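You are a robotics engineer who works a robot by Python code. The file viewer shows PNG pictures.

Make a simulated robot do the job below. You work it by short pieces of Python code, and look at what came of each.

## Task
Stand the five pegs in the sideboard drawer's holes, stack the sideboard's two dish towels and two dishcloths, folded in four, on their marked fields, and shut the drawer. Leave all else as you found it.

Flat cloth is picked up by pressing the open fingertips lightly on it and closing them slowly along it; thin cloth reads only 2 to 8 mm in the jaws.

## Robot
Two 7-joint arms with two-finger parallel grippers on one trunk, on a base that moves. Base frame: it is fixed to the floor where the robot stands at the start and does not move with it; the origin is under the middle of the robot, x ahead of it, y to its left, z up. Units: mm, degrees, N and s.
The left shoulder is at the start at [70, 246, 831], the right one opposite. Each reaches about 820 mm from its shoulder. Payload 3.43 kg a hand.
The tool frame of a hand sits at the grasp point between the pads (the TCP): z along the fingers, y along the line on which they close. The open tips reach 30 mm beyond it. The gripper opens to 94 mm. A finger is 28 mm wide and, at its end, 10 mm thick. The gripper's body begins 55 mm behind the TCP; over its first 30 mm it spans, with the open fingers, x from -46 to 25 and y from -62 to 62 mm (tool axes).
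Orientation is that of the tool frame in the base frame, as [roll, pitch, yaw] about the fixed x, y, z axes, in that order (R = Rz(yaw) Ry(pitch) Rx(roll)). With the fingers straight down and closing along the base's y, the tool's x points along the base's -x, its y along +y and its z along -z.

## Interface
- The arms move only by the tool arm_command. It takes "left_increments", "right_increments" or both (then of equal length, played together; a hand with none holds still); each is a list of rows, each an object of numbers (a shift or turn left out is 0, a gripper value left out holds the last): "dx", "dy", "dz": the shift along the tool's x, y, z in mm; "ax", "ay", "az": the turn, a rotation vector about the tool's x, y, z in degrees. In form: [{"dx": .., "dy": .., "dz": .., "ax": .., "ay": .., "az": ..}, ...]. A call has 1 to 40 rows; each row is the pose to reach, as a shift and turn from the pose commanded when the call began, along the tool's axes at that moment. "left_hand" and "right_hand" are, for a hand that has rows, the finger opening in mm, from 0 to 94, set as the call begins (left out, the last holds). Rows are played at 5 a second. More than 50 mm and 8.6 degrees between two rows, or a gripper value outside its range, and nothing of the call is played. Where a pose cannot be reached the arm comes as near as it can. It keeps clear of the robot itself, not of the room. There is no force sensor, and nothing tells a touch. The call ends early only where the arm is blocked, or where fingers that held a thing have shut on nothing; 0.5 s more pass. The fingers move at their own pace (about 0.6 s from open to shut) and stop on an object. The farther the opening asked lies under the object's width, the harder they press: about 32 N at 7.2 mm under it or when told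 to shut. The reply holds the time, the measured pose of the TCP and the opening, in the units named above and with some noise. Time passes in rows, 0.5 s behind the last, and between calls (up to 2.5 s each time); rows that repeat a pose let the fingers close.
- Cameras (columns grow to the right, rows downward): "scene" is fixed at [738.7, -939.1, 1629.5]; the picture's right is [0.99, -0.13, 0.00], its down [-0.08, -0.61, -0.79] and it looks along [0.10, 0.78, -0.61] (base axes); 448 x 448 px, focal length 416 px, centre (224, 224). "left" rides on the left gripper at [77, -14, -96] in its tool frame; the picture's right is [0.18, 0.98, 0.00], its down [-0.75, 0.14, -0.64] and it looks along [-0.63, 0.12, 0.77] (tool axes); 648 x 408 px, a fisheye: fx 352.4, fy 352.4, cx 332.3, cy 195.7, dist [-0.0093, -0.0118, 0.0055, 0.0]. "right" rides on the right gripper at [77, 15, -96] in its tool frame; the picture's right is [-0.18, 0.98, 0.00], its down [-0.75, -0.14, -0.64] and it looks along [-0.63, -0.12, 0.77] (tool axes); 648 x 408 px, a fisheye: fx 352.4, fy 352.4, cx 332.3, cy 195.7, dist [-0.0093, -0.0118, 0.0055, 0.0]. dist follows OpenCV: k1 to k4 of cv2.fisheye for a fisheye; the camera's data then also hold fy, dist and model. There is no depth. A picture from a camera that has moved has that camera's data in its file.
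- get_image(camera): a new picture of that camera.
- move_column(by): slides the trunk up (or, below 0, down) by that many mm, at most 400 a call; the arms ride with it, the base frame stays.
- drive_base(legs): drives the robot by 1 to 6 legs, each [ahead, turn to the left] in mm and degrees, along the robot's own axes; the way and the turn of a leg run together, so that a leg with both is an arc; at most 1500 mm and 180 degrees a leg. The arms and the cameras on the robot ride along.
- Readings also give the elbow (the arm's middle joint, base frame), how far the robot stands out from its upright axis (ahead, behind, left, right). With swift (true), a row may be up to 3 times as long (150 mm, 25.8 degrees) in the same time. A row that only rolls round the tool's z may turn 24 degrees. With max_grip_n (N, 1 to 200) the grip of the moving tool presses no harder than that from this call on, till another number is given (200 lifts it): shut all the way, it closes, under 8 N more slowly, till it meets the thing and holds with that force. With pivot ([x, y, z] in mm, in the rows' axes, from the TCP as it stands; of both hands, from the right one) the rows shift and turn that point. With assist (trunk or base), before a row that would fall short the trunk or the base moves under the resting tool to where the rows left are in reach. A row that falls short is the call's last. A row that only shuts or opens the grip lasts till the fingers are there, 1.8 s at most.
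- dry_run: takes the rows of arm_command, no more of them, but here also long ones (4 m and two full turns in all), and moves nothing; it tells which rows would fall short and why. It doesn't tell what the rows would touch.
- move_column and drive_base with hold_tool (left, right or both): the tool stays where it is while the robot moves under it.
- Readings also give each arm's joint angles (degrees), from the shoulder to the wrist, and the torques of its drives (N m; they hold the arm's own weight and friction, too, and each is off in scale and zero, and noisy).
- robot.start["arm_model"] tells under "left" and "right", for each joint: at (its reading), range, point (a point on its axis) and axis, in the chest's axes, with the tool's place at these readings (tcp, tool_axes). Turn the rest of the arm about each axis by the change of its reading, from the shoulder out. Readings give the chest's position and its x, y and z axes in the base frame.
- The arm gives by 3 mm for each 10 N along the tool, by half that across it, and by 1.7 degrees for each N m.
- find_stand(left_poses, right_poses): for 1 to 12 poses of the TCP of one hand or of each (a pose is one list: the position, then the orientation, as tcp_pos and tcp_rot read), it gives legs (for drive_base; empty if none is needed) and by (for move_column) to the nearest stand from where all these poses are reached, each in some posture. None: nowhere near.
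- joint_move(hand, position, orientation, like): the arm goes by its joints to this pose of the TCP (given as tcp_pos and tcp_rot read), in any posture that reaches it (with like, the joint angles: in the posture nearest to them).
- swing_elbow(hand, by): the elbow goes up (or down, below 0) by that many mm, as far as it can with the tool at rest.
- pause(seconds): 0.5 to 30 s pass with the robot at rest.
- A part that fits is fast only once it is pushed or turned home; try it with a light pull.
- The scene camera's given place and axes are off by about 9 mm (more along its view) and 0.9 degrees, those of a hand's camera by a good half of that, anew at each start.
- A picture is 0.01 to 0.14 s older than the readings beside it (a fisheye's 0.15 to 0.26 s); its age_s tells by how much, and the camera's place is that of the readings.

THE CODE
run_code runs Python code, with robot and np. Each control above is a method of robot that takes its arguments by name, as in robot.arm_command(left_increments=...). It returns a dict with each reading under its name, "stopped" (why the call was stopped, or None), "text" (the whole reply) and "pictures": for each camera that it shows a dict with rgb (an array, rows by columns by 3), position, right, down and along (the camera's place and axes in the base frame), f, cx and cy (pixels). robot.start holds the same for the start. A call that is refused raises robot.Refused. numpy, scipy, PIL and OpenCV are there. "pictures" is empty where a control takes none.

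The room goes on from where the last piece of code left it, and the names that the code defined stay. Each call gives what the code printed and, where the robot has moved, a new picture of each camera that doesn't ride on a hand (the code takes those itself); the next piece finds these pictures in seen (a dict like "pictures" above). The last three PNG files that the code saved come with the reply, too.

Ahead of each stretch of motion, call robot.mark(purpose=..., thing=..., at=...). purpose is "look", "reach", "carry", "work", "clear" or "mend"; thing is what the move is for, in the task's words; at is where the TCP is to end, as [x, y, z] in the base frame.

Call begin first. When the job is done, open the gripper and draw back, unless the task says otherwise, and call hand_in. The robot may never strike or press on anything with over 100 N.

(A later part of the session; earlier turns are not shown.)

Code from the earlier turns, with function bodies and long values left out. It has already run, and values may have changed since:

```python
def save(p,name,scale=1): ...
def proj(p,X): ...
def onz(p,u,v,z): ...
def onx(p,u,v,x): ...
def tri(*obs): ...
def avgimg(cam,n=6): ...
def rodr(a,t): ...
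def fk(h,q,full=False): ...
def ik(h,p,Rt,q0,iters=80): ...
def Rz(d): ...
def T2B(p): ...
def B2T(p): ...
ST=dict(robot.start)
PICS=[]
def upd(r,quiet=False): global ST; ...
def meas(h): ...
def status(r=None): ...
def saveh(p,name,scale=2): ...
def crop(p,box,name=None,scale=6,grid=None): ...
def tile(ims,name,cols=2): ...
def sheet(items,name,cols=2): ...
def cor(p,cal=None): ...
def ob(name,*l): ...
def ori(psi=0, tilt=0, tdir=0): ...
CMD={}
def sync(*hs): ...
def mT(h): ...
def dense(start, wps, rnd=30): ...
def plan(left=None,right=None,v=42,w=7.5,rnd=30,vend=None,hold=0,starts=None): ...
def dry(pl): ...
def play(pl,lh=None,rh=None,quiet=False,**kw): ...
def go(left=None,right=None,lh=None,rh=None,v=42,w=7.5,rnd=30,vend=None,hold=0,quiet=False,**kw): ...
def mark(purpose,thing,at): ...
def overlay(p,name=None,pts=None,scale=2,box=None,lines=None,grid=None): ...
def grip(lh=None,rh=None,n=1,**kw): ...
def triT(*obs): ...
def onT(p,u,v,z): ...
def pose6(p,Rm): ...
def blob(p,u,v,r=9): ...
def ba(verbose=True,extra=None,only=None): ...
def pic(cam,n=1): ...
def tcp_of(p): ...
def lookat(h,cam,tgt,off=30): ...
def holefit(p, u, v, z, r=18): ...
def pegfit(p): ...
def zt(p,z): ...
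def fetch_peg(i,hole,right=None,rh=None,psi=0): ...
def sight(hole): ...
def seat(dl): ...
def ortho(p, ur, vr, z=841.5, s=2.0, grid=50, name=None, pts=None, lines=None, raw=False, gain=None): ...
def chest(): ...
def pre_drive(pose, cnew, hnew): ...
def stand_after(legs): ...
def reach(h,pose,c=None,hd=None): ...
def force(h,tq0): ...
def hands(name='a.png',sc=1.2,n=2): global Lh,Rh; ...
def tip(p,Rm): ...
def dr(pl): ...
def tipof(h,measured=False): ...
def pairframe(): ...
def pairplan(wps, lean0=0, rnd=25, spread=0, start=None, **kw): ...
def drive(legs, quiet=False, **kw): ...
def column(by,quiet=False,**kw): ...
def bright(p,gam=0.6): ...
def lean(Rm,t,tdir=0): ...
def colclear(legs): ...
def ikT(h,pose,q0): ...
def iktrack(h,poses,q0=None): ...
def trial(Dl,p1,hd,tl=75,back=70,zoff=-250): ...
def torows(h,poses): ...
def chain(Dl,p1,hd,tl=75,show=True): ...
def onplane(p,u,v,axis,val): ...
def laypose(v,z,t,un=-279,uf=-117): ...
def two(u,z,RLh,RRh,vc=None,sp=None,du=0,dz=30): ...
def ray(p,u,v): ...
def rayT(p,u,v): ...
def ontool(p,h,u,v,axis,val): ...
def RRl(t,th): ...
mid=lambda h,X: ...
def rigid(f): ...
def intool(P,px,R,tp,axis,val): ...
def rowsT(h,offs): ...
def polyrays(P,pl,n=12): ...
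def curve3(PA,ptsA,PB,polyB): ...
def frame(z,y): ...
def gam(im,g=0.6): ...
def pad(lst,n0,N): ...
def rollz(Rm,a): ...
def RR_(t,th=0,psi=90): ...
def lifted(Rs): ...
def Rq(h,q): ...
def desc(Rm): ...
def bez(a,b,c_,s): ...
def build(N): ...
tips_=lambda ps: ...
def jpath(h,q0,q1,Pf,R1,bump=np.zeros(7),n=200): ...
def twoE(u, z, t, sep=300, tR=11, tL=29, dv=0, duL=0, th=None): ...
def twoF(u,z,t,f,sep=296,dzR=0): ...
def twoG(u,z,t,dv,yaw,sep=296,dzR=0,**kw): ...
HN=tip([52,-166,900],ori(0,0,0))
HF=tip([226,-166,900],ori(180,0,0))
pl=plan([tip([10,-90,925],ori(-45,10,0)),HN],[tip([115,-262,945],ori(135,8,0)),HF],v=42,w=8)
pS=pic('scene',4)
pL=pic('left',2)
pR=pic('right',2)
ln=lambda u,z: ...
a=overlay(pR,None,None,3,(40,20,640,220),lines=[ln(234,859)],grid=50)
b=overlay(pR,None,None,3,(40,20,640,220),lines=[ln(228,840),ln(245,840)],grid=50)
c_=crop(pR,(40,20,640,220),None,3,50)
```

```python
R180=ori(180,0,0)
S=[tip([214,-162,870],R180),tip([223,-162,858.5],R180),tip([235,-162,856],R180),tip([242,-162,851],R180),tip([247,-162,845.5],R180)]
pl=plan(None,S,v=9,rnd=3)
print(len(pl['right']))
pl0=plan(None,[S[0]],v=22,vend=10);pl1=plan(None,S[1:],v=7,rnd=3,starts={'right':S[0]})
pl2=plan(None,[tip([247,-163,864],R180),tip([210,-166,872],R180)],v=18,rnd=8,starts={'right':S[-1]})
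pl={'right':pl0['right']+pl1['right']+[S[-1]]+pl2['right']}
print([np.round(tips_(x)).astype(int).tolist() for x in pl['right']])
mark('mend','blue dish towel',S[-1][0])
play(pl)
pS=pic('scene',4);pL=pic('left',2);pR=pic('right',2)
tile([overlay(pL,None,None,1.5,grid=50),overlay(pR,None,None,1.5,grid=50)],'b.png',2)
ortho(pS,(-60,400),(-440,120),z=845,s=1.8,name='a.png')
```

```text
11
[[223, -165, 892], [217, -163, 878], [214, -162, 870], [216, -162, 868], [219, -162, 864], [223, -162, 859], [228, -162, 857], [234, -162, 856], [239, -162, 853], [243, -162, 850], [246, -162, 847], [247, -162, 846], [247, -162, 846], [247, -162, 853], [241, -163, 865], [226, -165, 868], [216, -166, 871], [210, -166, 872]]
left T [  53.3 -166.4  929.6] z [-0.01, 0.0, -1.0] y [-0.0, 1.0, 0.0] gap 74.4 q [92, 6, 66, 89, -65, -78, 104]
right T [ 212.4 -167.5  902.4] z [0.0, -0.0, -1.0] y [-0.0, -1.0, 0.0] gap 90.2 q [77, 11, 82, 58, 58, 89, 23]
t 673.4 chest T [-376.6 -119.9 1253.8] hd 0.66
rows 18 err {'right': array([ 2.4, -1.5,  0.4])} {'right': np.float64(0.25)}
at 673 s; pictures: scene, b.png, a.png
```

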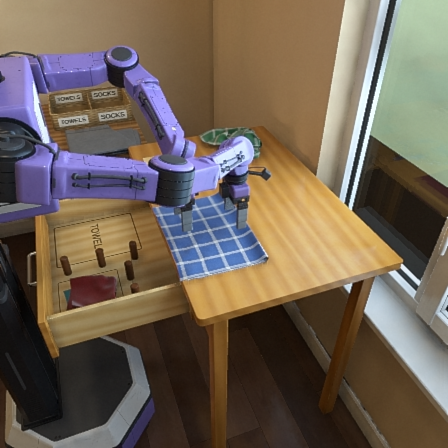

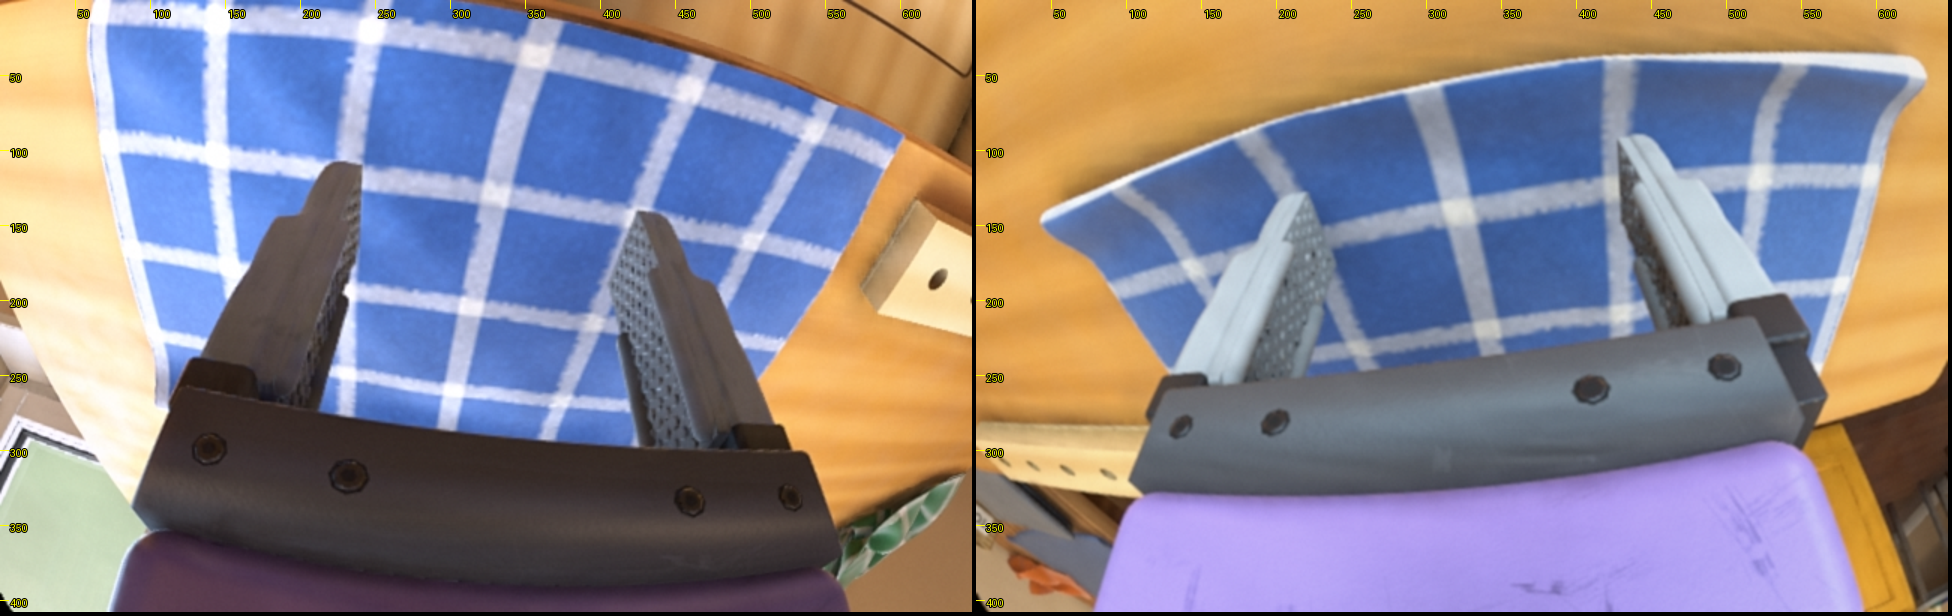

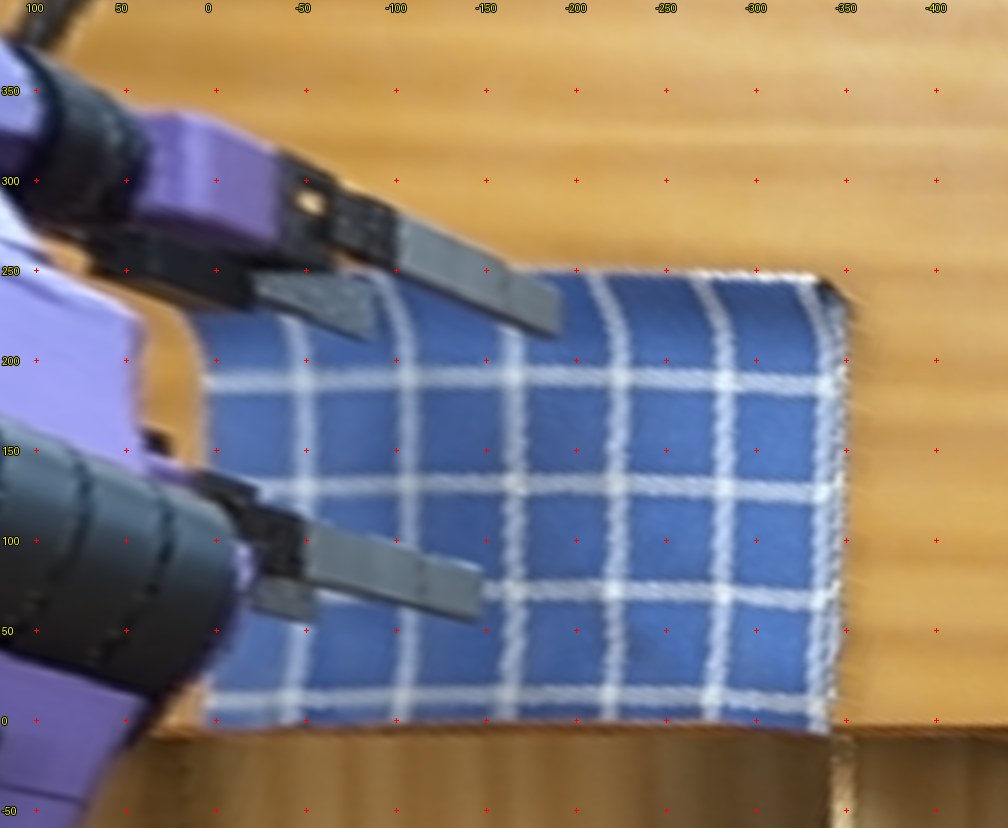

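```python
R0_=ori(0,0,0)
N1=tip([46,-168.5,838],R0_);F1=tip([197,-170.5,838],R180)
pl=plan([tip([46,-168.5,856],R0_),N1],[tip([197,-170.5,856],R180),F1],v=16,rnd=8,vend=6)
if dr(pl):
    mark('reach','blue dish towel',N1[0])
    play(pl,lh=74,rh=74)
    print(tipof('left',True),tipof('right',True))
    mark('work','blue dish towel',N1[0])
    grip(0,0,n=6,max_grip_n=22)
    pS=pic('scene',4);pL=pic('left',2);pR=pic('right',2)
    tile([overlay(pL,None,None,1.5,grid=50),overlay(pR,None,None,1.5,grid=50)],'b.png',2)
    ortho(pS,(-60,400),(-440,120),z=845,s=1.8,name='a.png')
```

```text
6 rows: every row is in reach
left T [  46.2 -169.5  872.6] z [0.0, -0.0, -1.0] y [-0.0, 1.0, -0.0] gap 74.4 q [86, 3, 62, 85, -71, -73, 103]
right T [ 199.3 -171.6  871.9] z [0.01, -0.0, -1.0] y [-0.0, -1.0, -0.0] gap 74.1 q [74, 12, 82, 59, 57, 85, 25]
t 675.0 chest T [-378.7 -119.7 1253.2] hd 0.66
rows 6 err {'left': array([ 0.2, -1. ,  4.6]), 'right': array([ 2.3, -1.1,  3.9])} {'left': np.float64(0.3), 'right': np.float64(0.41)}
[  46.4 -169.6  842.6] [ 199.5 -171.6  841.9]
left T [  46.1 -170.7  872.7] z [0.0, -0.01, -1.0] y [-0.01, 1.0, -0.01] gap 13.6 q [86, 3, 62, 85, -71, -72, 103]
right T [ 198.9 -172.4  872.1] z [0.01, 0.0, -1.0] y [0.0, -1.0, 0.0] gap 14.1 q [74, 12, 82, 59, 57, 86, 25]
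t 678.4 chest T [-378.9 -120.3 1252.8] hd 0.66
rows 6 err {'left': array([ 0.1, -2.2,  4.7]), 'right': array([ 1.9, -1.9,  4.1])} {'left': np.float64(0.44), 'right': np.float64(0.36)}
at 678 s; pictures: scene, b.png, a.png
```

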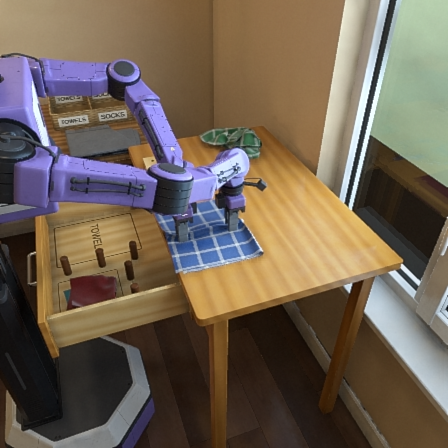

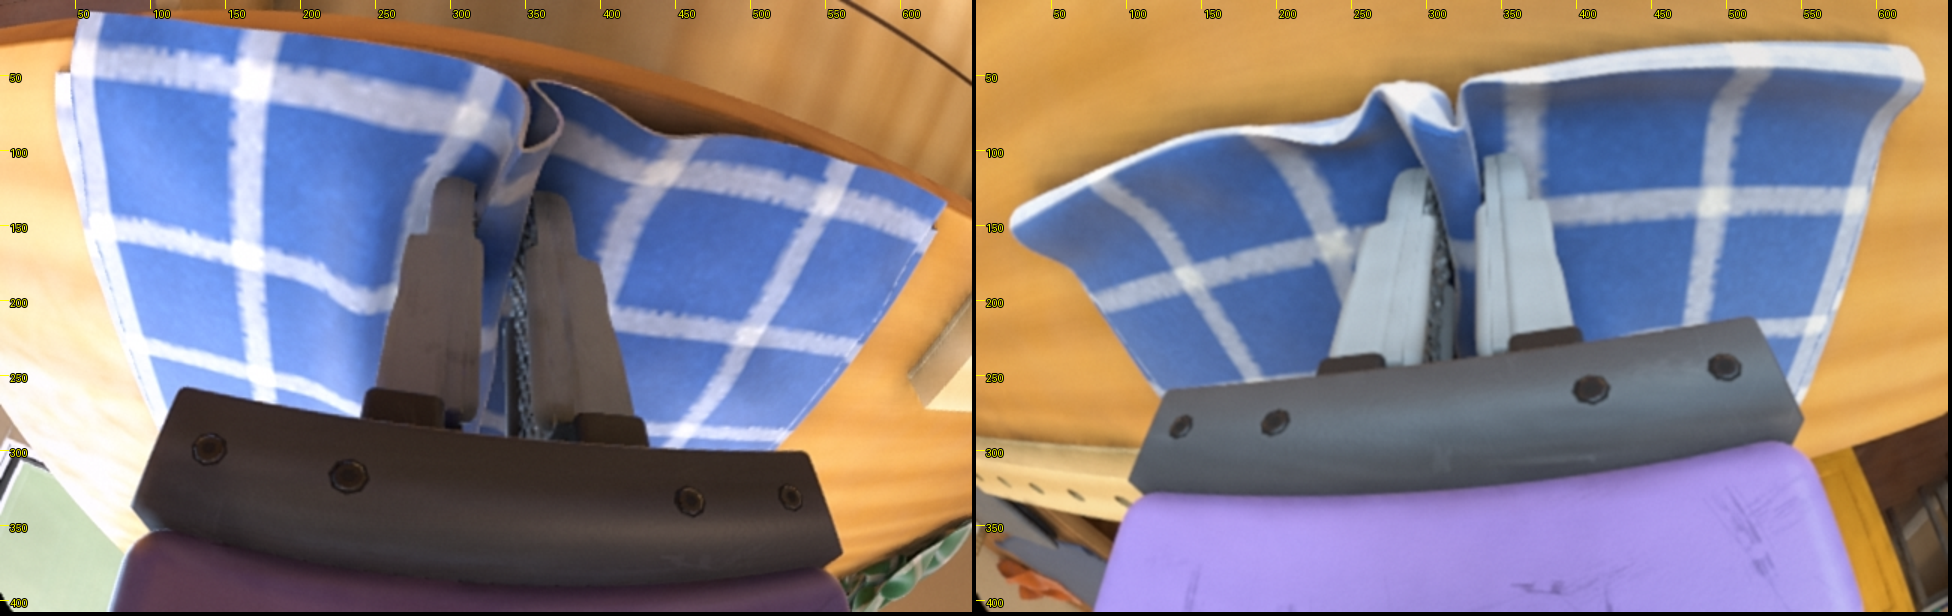

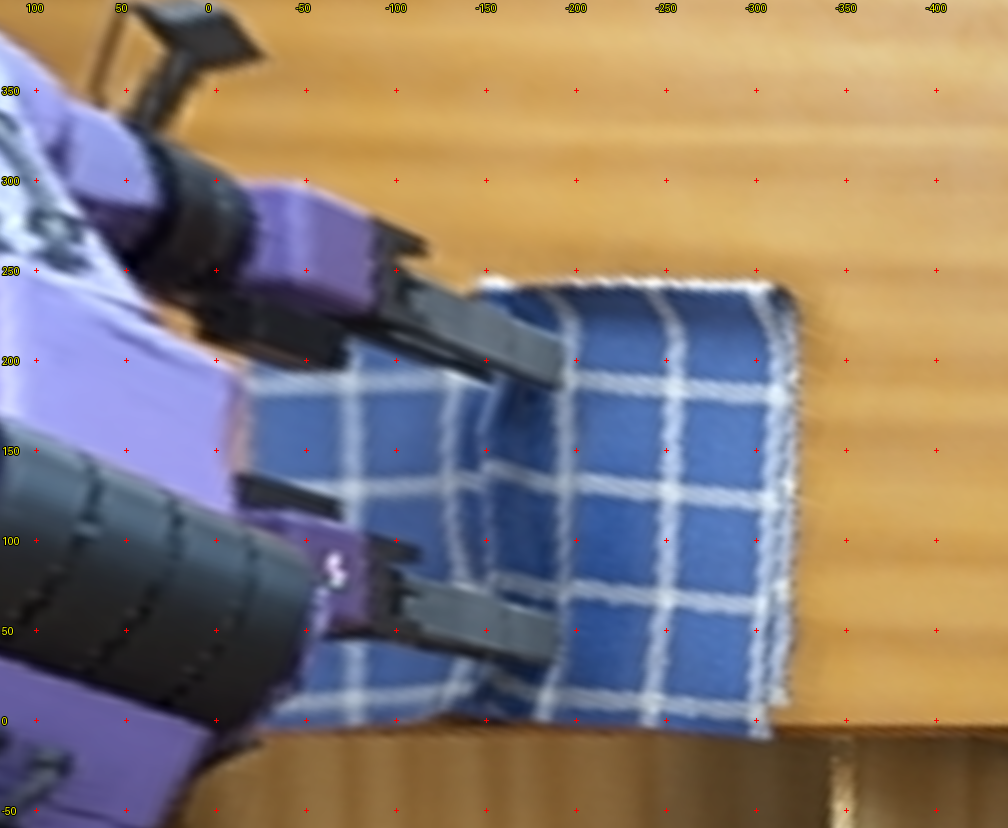

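```python
N2=tip([46,-168.5,841],R0_);F2=tip([197,-170.5,841],R180)
play({'left':[CMD['left'],N2,N2,N2],'right':[CMD['right'],F2,F2,F2]},lh=0,rh=0,max_grip_n=200)
pL=pic('left',2);pR=pic('right',2)
tile([overlay(pL,None,None,3,(200,20,500,300),grid=50),overlay(pR,None,None,3,(170,20,470,300),grid=50)],'b.png',2)
```

```text
left T [  47.1 -170.3  873.8] z [0.0, 0.0, -1.0] y [-0.01, 1.0, 0.0] gap 11.0 q [87, 3, 62, 85, -71, -73, 103]
right T [ 198.4 -171.8  872.8] z [-0.0, -0.0, -1.0] y [-0.01, -1.0, 0.0] gap 2.9 q [74, 12, 82, 59, 57, 86, 25]
t 679.6 chest T [-377.8 -120.  1252.7] hd 0.67
rows 4 err {'left': array([ 1.1, -1.8,  2.8]), 'right': array([ 1.4, -1.3,  1.8])} {'left': np.float64(0.36), 'right': np.float64(0.32)}
at 680 s; pictures: scene, b.png
```

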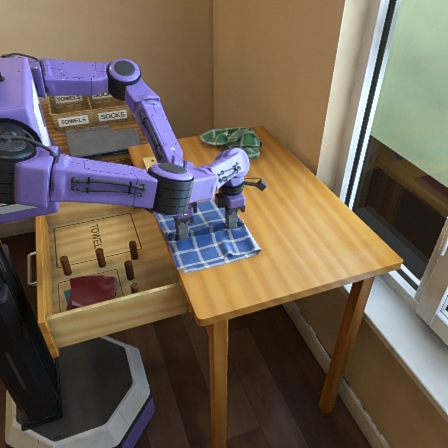

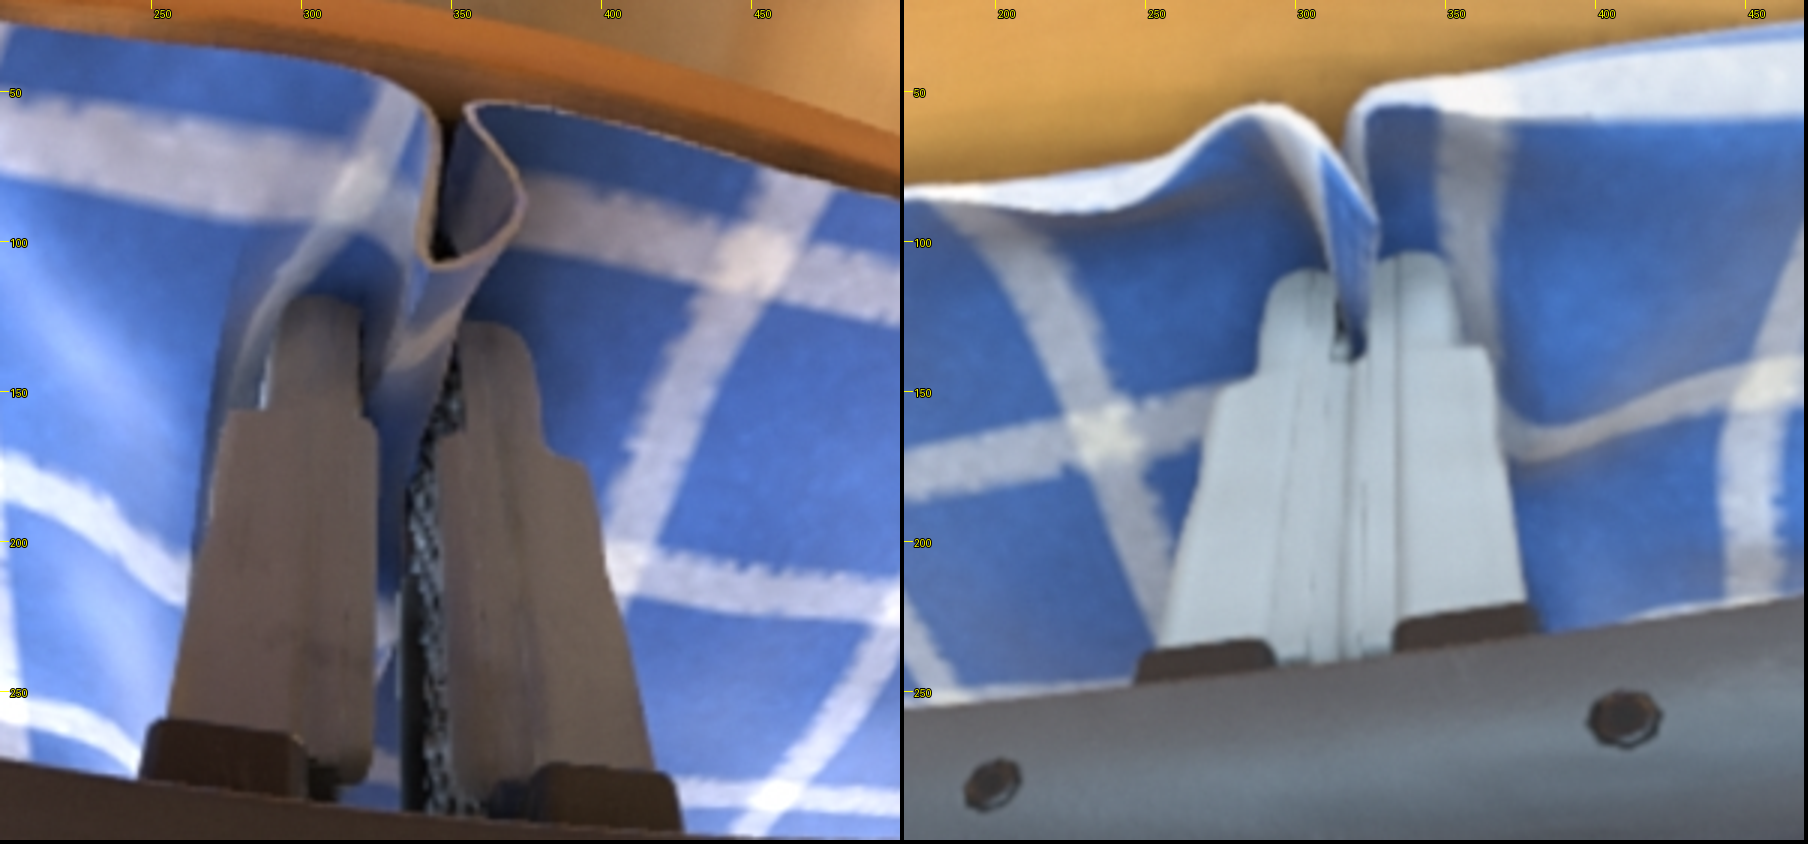

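```python
N3=tip([46,-168.5,849],ori(0,20,90))
pl=plan([N3],None,v=10,w=7)
pl={'left':[CMD['left']]+pl['left']}
if dr(pl):
    mark('mend','blue dish towel',N3[0])
    play(pl,lh=24)
    pL0=pic('left',2)
    grip(lh=0,n=3,max_grip_n=200)
    pL=pic('left',2);pS=pic('scene',4)
    tile([overlay(pL0,None,None,1.5,grid=50),overlay(pL,None,None,1.5,grid=50)],'b.png',2)
    ortho(pS,(-60,400),(-440,120),z=845,s=1.8,name='a.png')
```

```text
6 rows: every row is in reach
left T [  46.9 -180.3  878.2] z [-0.01, 0.34, -0.94] y [-0.01, 0.94, 0.34] gap 24.0 q [87, -14, 57, 68, -55, -94, 109]
right T [ 198.8 -171.9  872.6] z [0.0, -0.0, -1.0] y [-0.0, -1.0, 0.0] gap 2.9 q [74, 12, 82, 59, 57, 86, 25]
t 681.5 chest T [-377.7 -120.  1254. ] hd 0.66
rows 6 err {'left': array([ 0.9, -1.5,  1. ])} {'left': np.float64(0.54)}
left T [  46.2 -179.7  877.9] z [-0.0, 0.34, -0.94] y [0.0, 0.94, 0.34] gap 3.5 q [87, -14, 57, 68, -55, -94, 109]
right T [ 198.9 -171.9  872.6] z [0.0, -0.0, -1.0] y [-0.0, -1.0, 0.0] gap 2.9 q [74, 12, 82, 59, 57, 86, 25]
t 682.4 chest T [-377.7 -119.7 1254. ] hd 0.66
rows 3 err {'left': array([ 0.2, -0.9,  0.7])} {'left': np.float64(0.28)}
at 682 s; pictures: scene, b.png, a.png
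```

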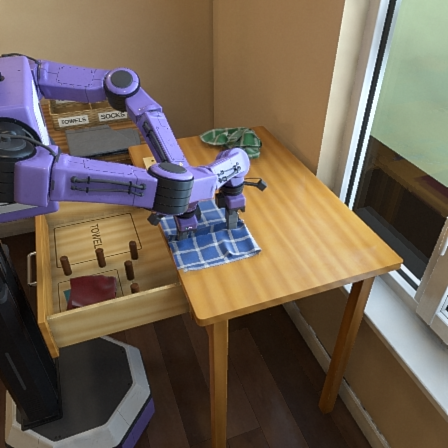

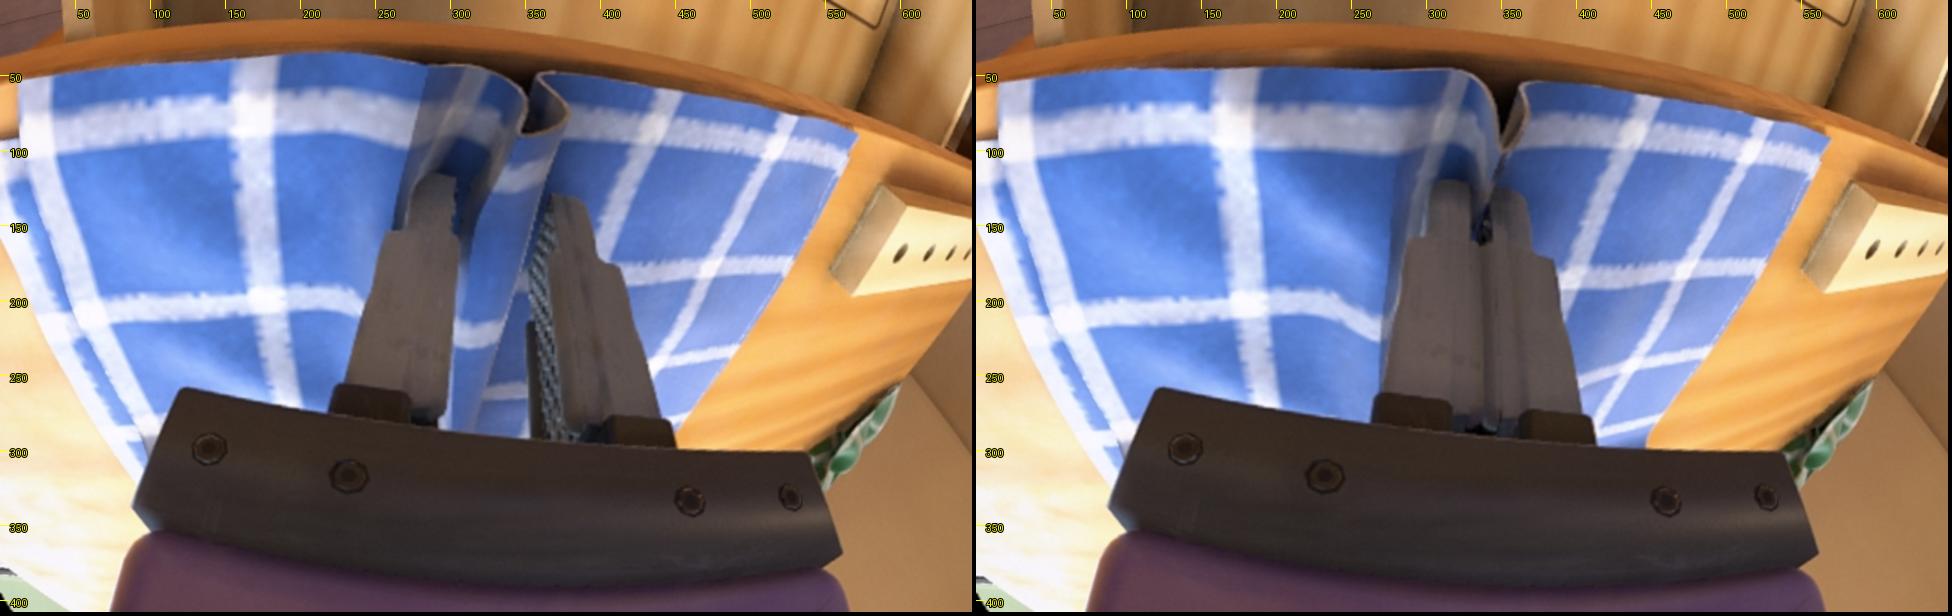

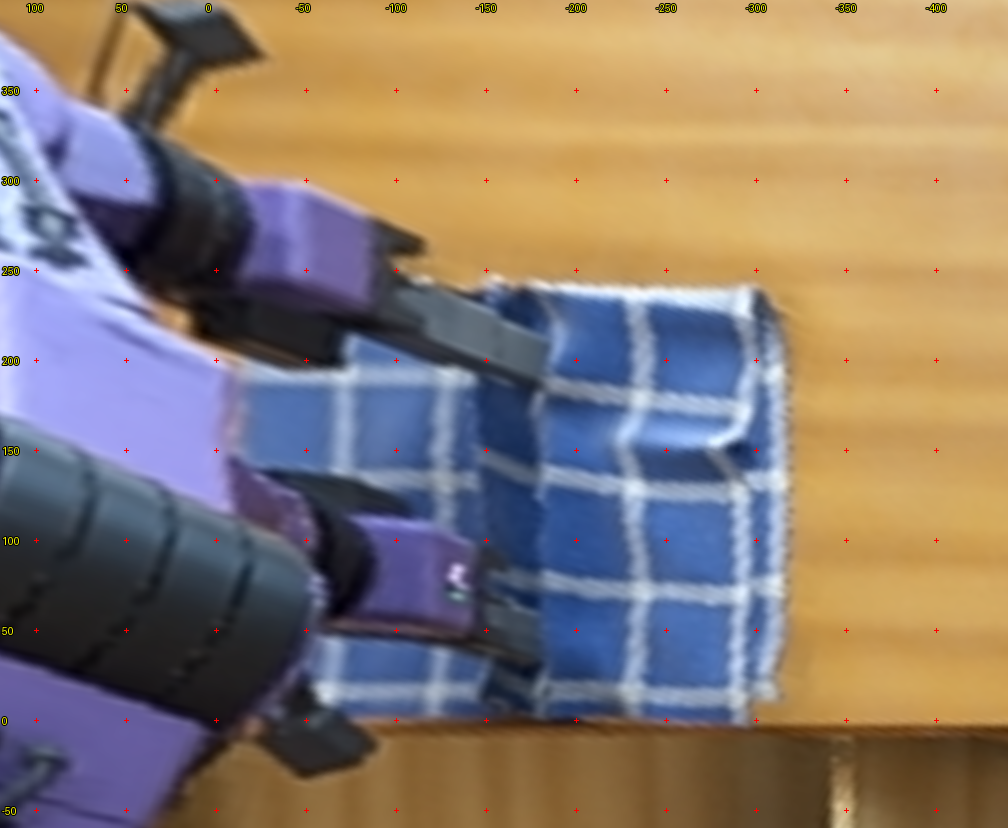

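```python
m,cn,hn=colclear([[-200,30]]);print(m,cn,hn)
un,uf=-269,-117
def layp(v,z,t,un=-269,uf=-117,dzl=5):
    a,b=laypose(v,z,t,un,uf);d=a[1][:,2]
    return (a[0]-dzl*d,a[1]),b
tgt=layp(215,1045,12)
pre=[pre_drive(x,cn,hn) for x in tgt]
print([ (np.round(tips_(x)),np.round(x[1][:,2],2),np.round(x[1][:,1],2)) for x in pre])
LU=[tip([46,-168.5,930],ori(0,14,90)),tip([46,-165,1043],ori(0,10,90))]
RU=[tip([198,-170.5,925],ori(180,4,90)),tip([198,-166,1038],ori(180,10,90))]
pl=plan(LU,RU,v=26)
dr(pl)
pl2=plan(LU+[pre[0]],RU+[pre[1]],v=30,rnd=40)
dr(pl2)
tl=iktrack('left',pl2['left']);tr=iktrack('right',pl2['right']);print(tl[-1],tr[-1])
path=[(272,985,26),(273,908,27),(215,900,25),(158,866,21),(112,805,17),(78,750,14),(52,723,12),(34,717,12)]
seqL=[pre_drive(layp(*p)[0],cn,hn) for p in path];seqR=[pre_drive(layp(*p)[1],cn,hn) for p in path]
print(iktrack('left',seqL,np.array(tl[-1][0],float)));print(iktrack('right',seqR,np.array(tr[-1][0],float)))
```

```text
38 [-568.1 -173.1 1254. ] 30.662429594453684
[(array([  75.,   66., 1050.]), array([ 0.1,  0.2, -1. ]), array([0.5, 0.8, 0.2])), (array([ 207.,   -9., 1045.]), array([ 0.1,  0.2, -1. ]), array([-0.5, -0.8, -0.2]))]
10 rows: every row is in reach
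16 rows: every row is in reach
([109, 46, 72, 117, -56, -106, 72], 0) ([89, -3, 94, 54, 58, 96, 59], 0)
[([103, 45, 64, 116, -74, -107, 76], 0), ([94, 41, 61, 111, -87, -100, 77], 0), ([93, 35, 62, 113, -84, -101, 85], 0), ([88, 28, 62, 111, -85, -98, 89], 0), ([79, 21, 62, 104, -91, -92, 90], 0), ([71, 16, 61, 95, -97, -86, 88], 0), ([67, 12, 61, 90, -99, -82, 87], 0), ([65, 9, 61, 88, -99, -83, 89], 0)]
[([77, -6, 99, 49, 55, 75, 64], 0), ([69, -9, 98, 41, 55, 65, 62], 0), ([68, 5, 95, 63, 51, 68, 70], 0), ([66, 14, 92, 74, 49, 70, 73], 0), ([62, 17, 89, 74, 47, 67, 73], 0), ([57, 18, 87, 71, 46, 64, 72], 0), ([55, 20, 86, 70, 46, 62, 72], 0), ([54, 23, 86, 73, 45, 61, 73], 0)]
at 682 s; pictures: scene
```

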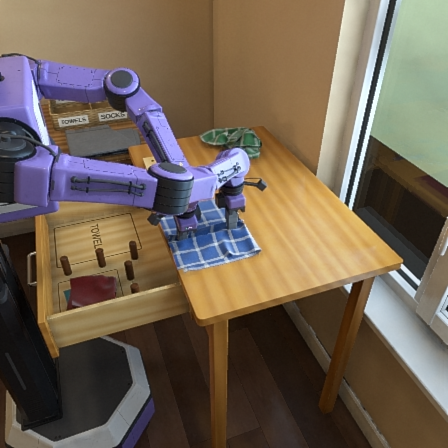

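```python
mark('work','blue dish towel',LU[-1][0])
play(pl)
pS=pic('scene',4);pL=pic('left',2);pR=pic('right',2)
tile([overlay(pL,None,None,1.5,grid=50),overlay(pR,None,None,1.5,grid=50)],'b.png',2)
gam(crop(pS,(140,120,300,280),None,7),0.8).save('a.png')
```

```text
left T [  47.2 -171.1 1072. ] z [-0.0, 0.18, -0.98] y [-0.01, 0.98, 0.18] gap 3.5 q [109, 2, 72, 89, -40, -102, 113]
right T [ 199.8 -171.7 1067.6] z [-0.0, 0.17, -0.99] y [-0.0, -0.99, -0.17] gap 2.9 q [89, 24, 91, 76, 64, 100, 22]
t 684.9 chest T [-376.7 -119.6 1254.1] hd 0.66
rows 10 err {'left': array([ 1.2, -0.9, -0.5]), 'right': array([ 1.8, -0.5,  0.1])} {'left': np.float64(0.32), 'right': np.float64(0.2)}
at 685 s; pictures: scene, b.png, a.png
```

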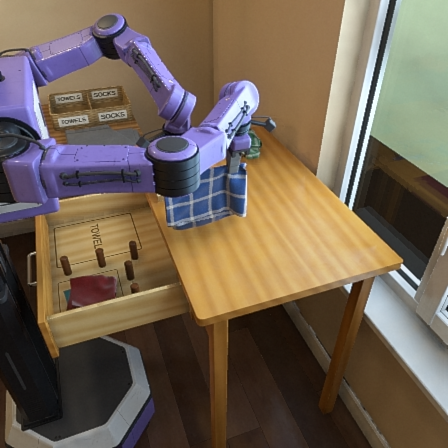

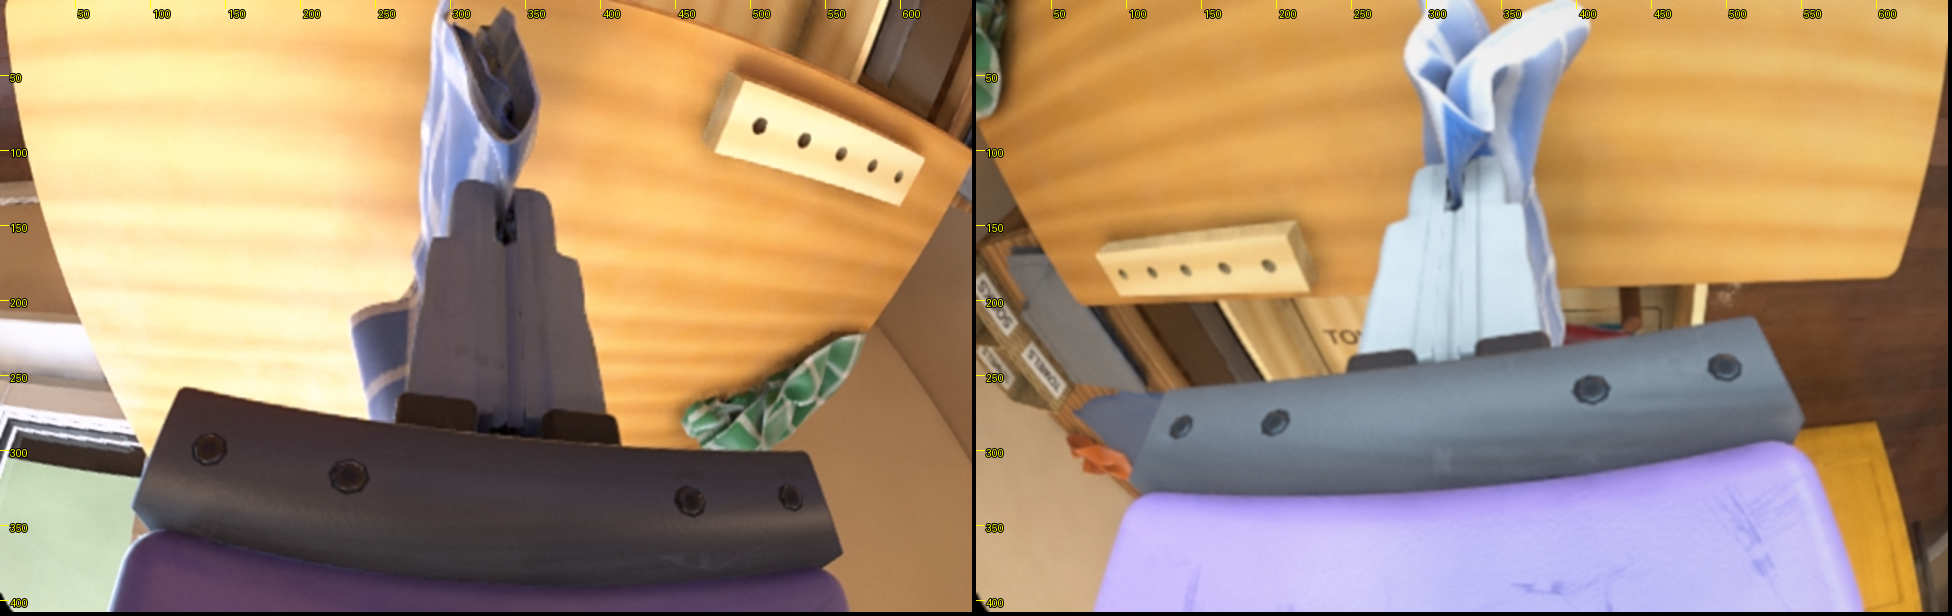

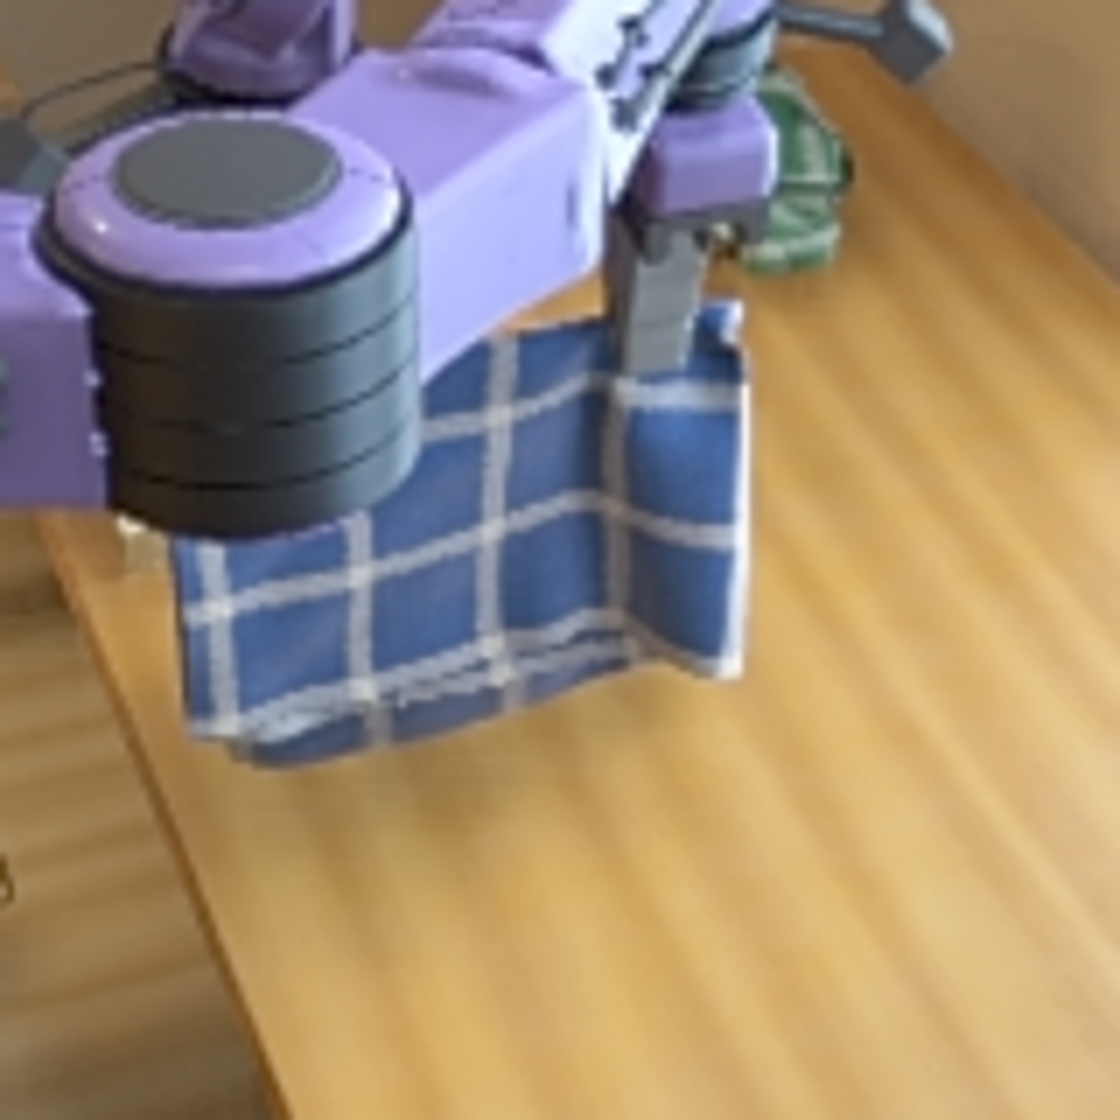

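```python
pl=plan([pre[0]],[pre[1]],v=34)
if dr(pl):
    mark('carry','blue dish towel',layp(34,717,12)[0][0])
    play(pl)
    drive([[-200,30]])
    sync()
    print(tipof('left',True),tipof('right',True),chest())
    pS=pic('scene',4);pL=pic('left',2);pR=pic('right',2)
    tile([overlay(pL,None,None,1.5,grid=50),overlay(pR,None,None,1.5,grid=50)],'b.png',2)
    gam(crop(pS,(20,100,220,300),None,5),0.8).save('a.png')
```

```text
9 rows: every row is in reach
left T [  71.5   59.6 1078.7] z [0.1, 0.18, -0.98] y [0.49, 0.85, 0.21] gap 3.3 q [108, 46, 73, 118, -56, -108, 73]
right T [ 205.6  -14.8 1073.7] z [0.1, 0.18, -0.98] y [-0.49, -0.85, -0.21] gap 2.9 q [88, -3, 94, 54, 57, 97, 58]
t 689.7 chest T [-376.7 -119.6 1252.7] hd 0.66
rows 9 err {'left': array([-0.2, -0.9, -0.5]), 'right': array([ 1.8, -0.3, -0.6])} {'left': np.float64(0.37), 'right': np.float64(0.22)}
left T [-255.   205.2 1077.6] z [-0.01, 0.21, -0.98] y [0.02, 0.98, 0.21] gap 3.3 q [108, 46, 73, 117, -56, -108, 73]
right T [-102.1  204.3 1073. ] z [0.01, 0.21, -0.98] y [-0.01, -0.98, -0.21] gap 2.9 q [88, -3, 94, 54, 57, 97, 59]
t 691.6 chest T [-560.3 -169.1 1252.6] hd 29.67
[-255.1  211.5 1048.3] [-101.9  210.5 1043.6] (array([-560.3, -169.1, 1252.6]), np.float64(29.665668304724797))
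at 692 s; pictures: scene, b.png, a.png
```

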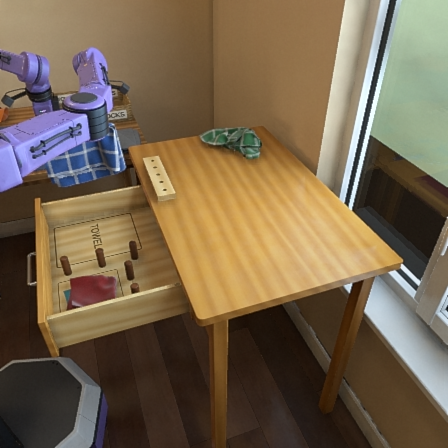

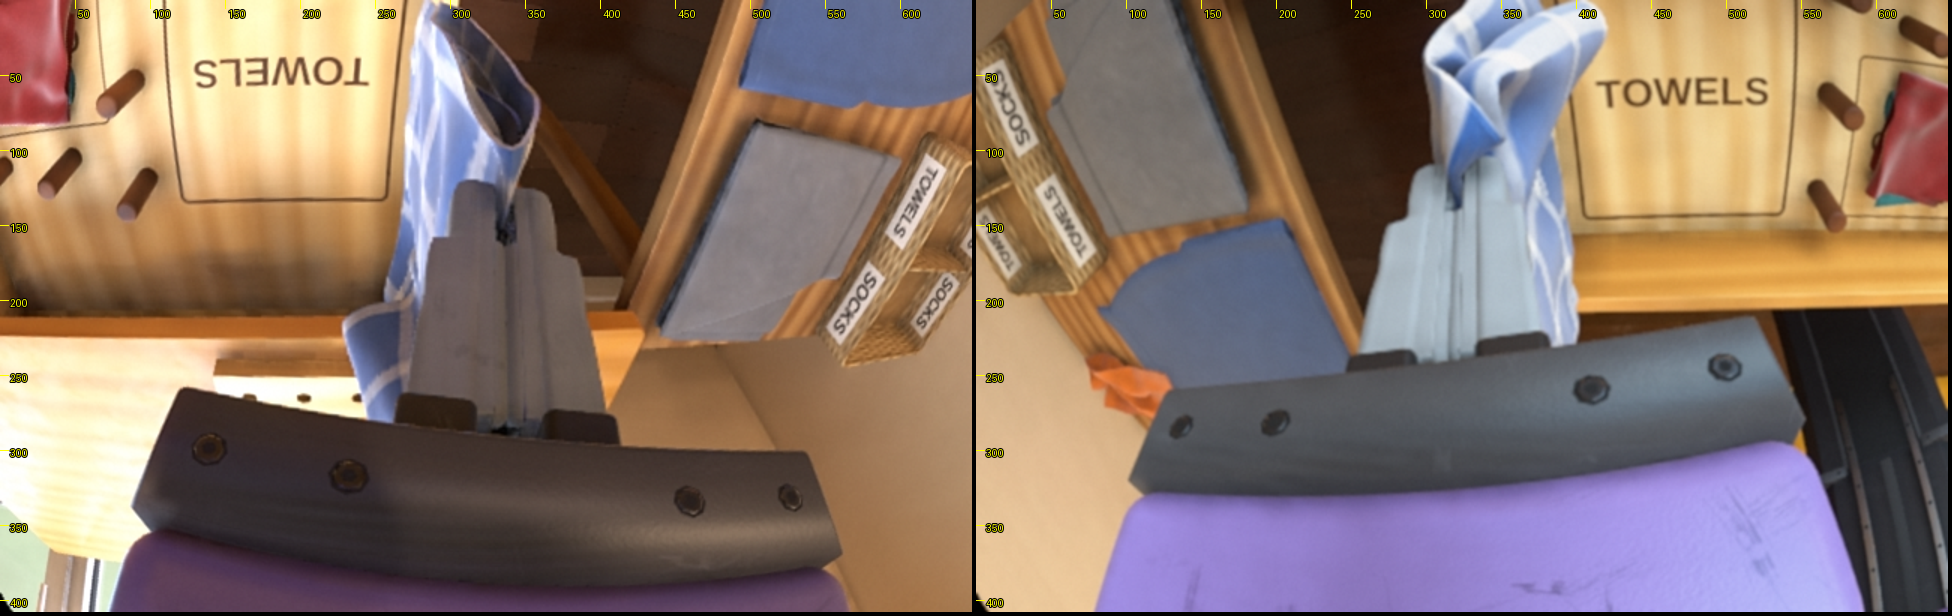

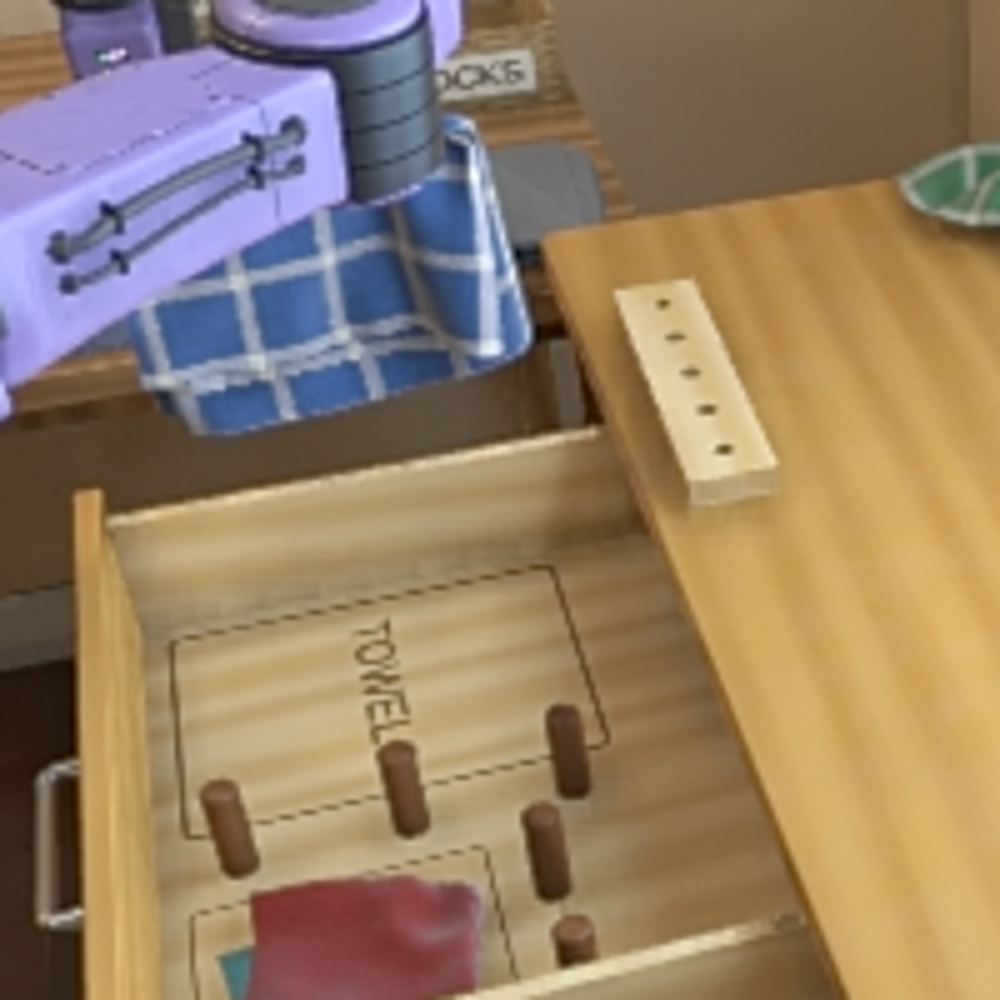

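```python
FT=[[-328,-10,700],[-328,208,700],[-57,208,700],[-57,-10,700],[-328,-10,700]]
tile([overlay(pL,None,None,1.5,lines=[FT]),overlay(pR,None,None,1.5,lines=[FT])],'c.png',2)
PP=[layp(*p,un=-270,uf=-119) for p in path]
pl=plan([p[0] for p in PP[:5]],[p[1] for p in PP[:5]],v=26,rnd=25)
if dr(pl):
    play(pl)
    pS=pic('scene',4);pL=pic('left',2);pR=pic('right',2)
    tile([overlay(pL,None,None,1.5,lines=[FT]),overlay(pR,None,None,1.5,lines=[FT])],'b.png',2)
    gam(crop(pS,(20,130,190,300),None,6),0.8).save('a.png')
```

```text
16 rows: every row is in reach
left T [-272.   102.3  838.8] z [0.0, 0.29, -0.96] y [-0.0, 0.96, 0.29] gap 3.3 q [79, 23, 62, 106, -92, -93, 92]
right T [-120.6  103.4  834.9] z [0.01, 0.29, -0.96] y [-0.0, -0.96, -0.29] gap 2.9 q [62, 17, 88, 76, 46, 68, 75]
t 696.8 chest T [-562.6 -169.3 1253. ] hd 29.71
rows 16 err {'left': array([-2. ,  0.5,  0.3]), 'right': array([-1.6,  0.2,  1.2])} {'left': np.float64(0.32), 'right': np.float64(0.32)}
at 697 s; pictures: scene, c.png, b.png, a.png
```

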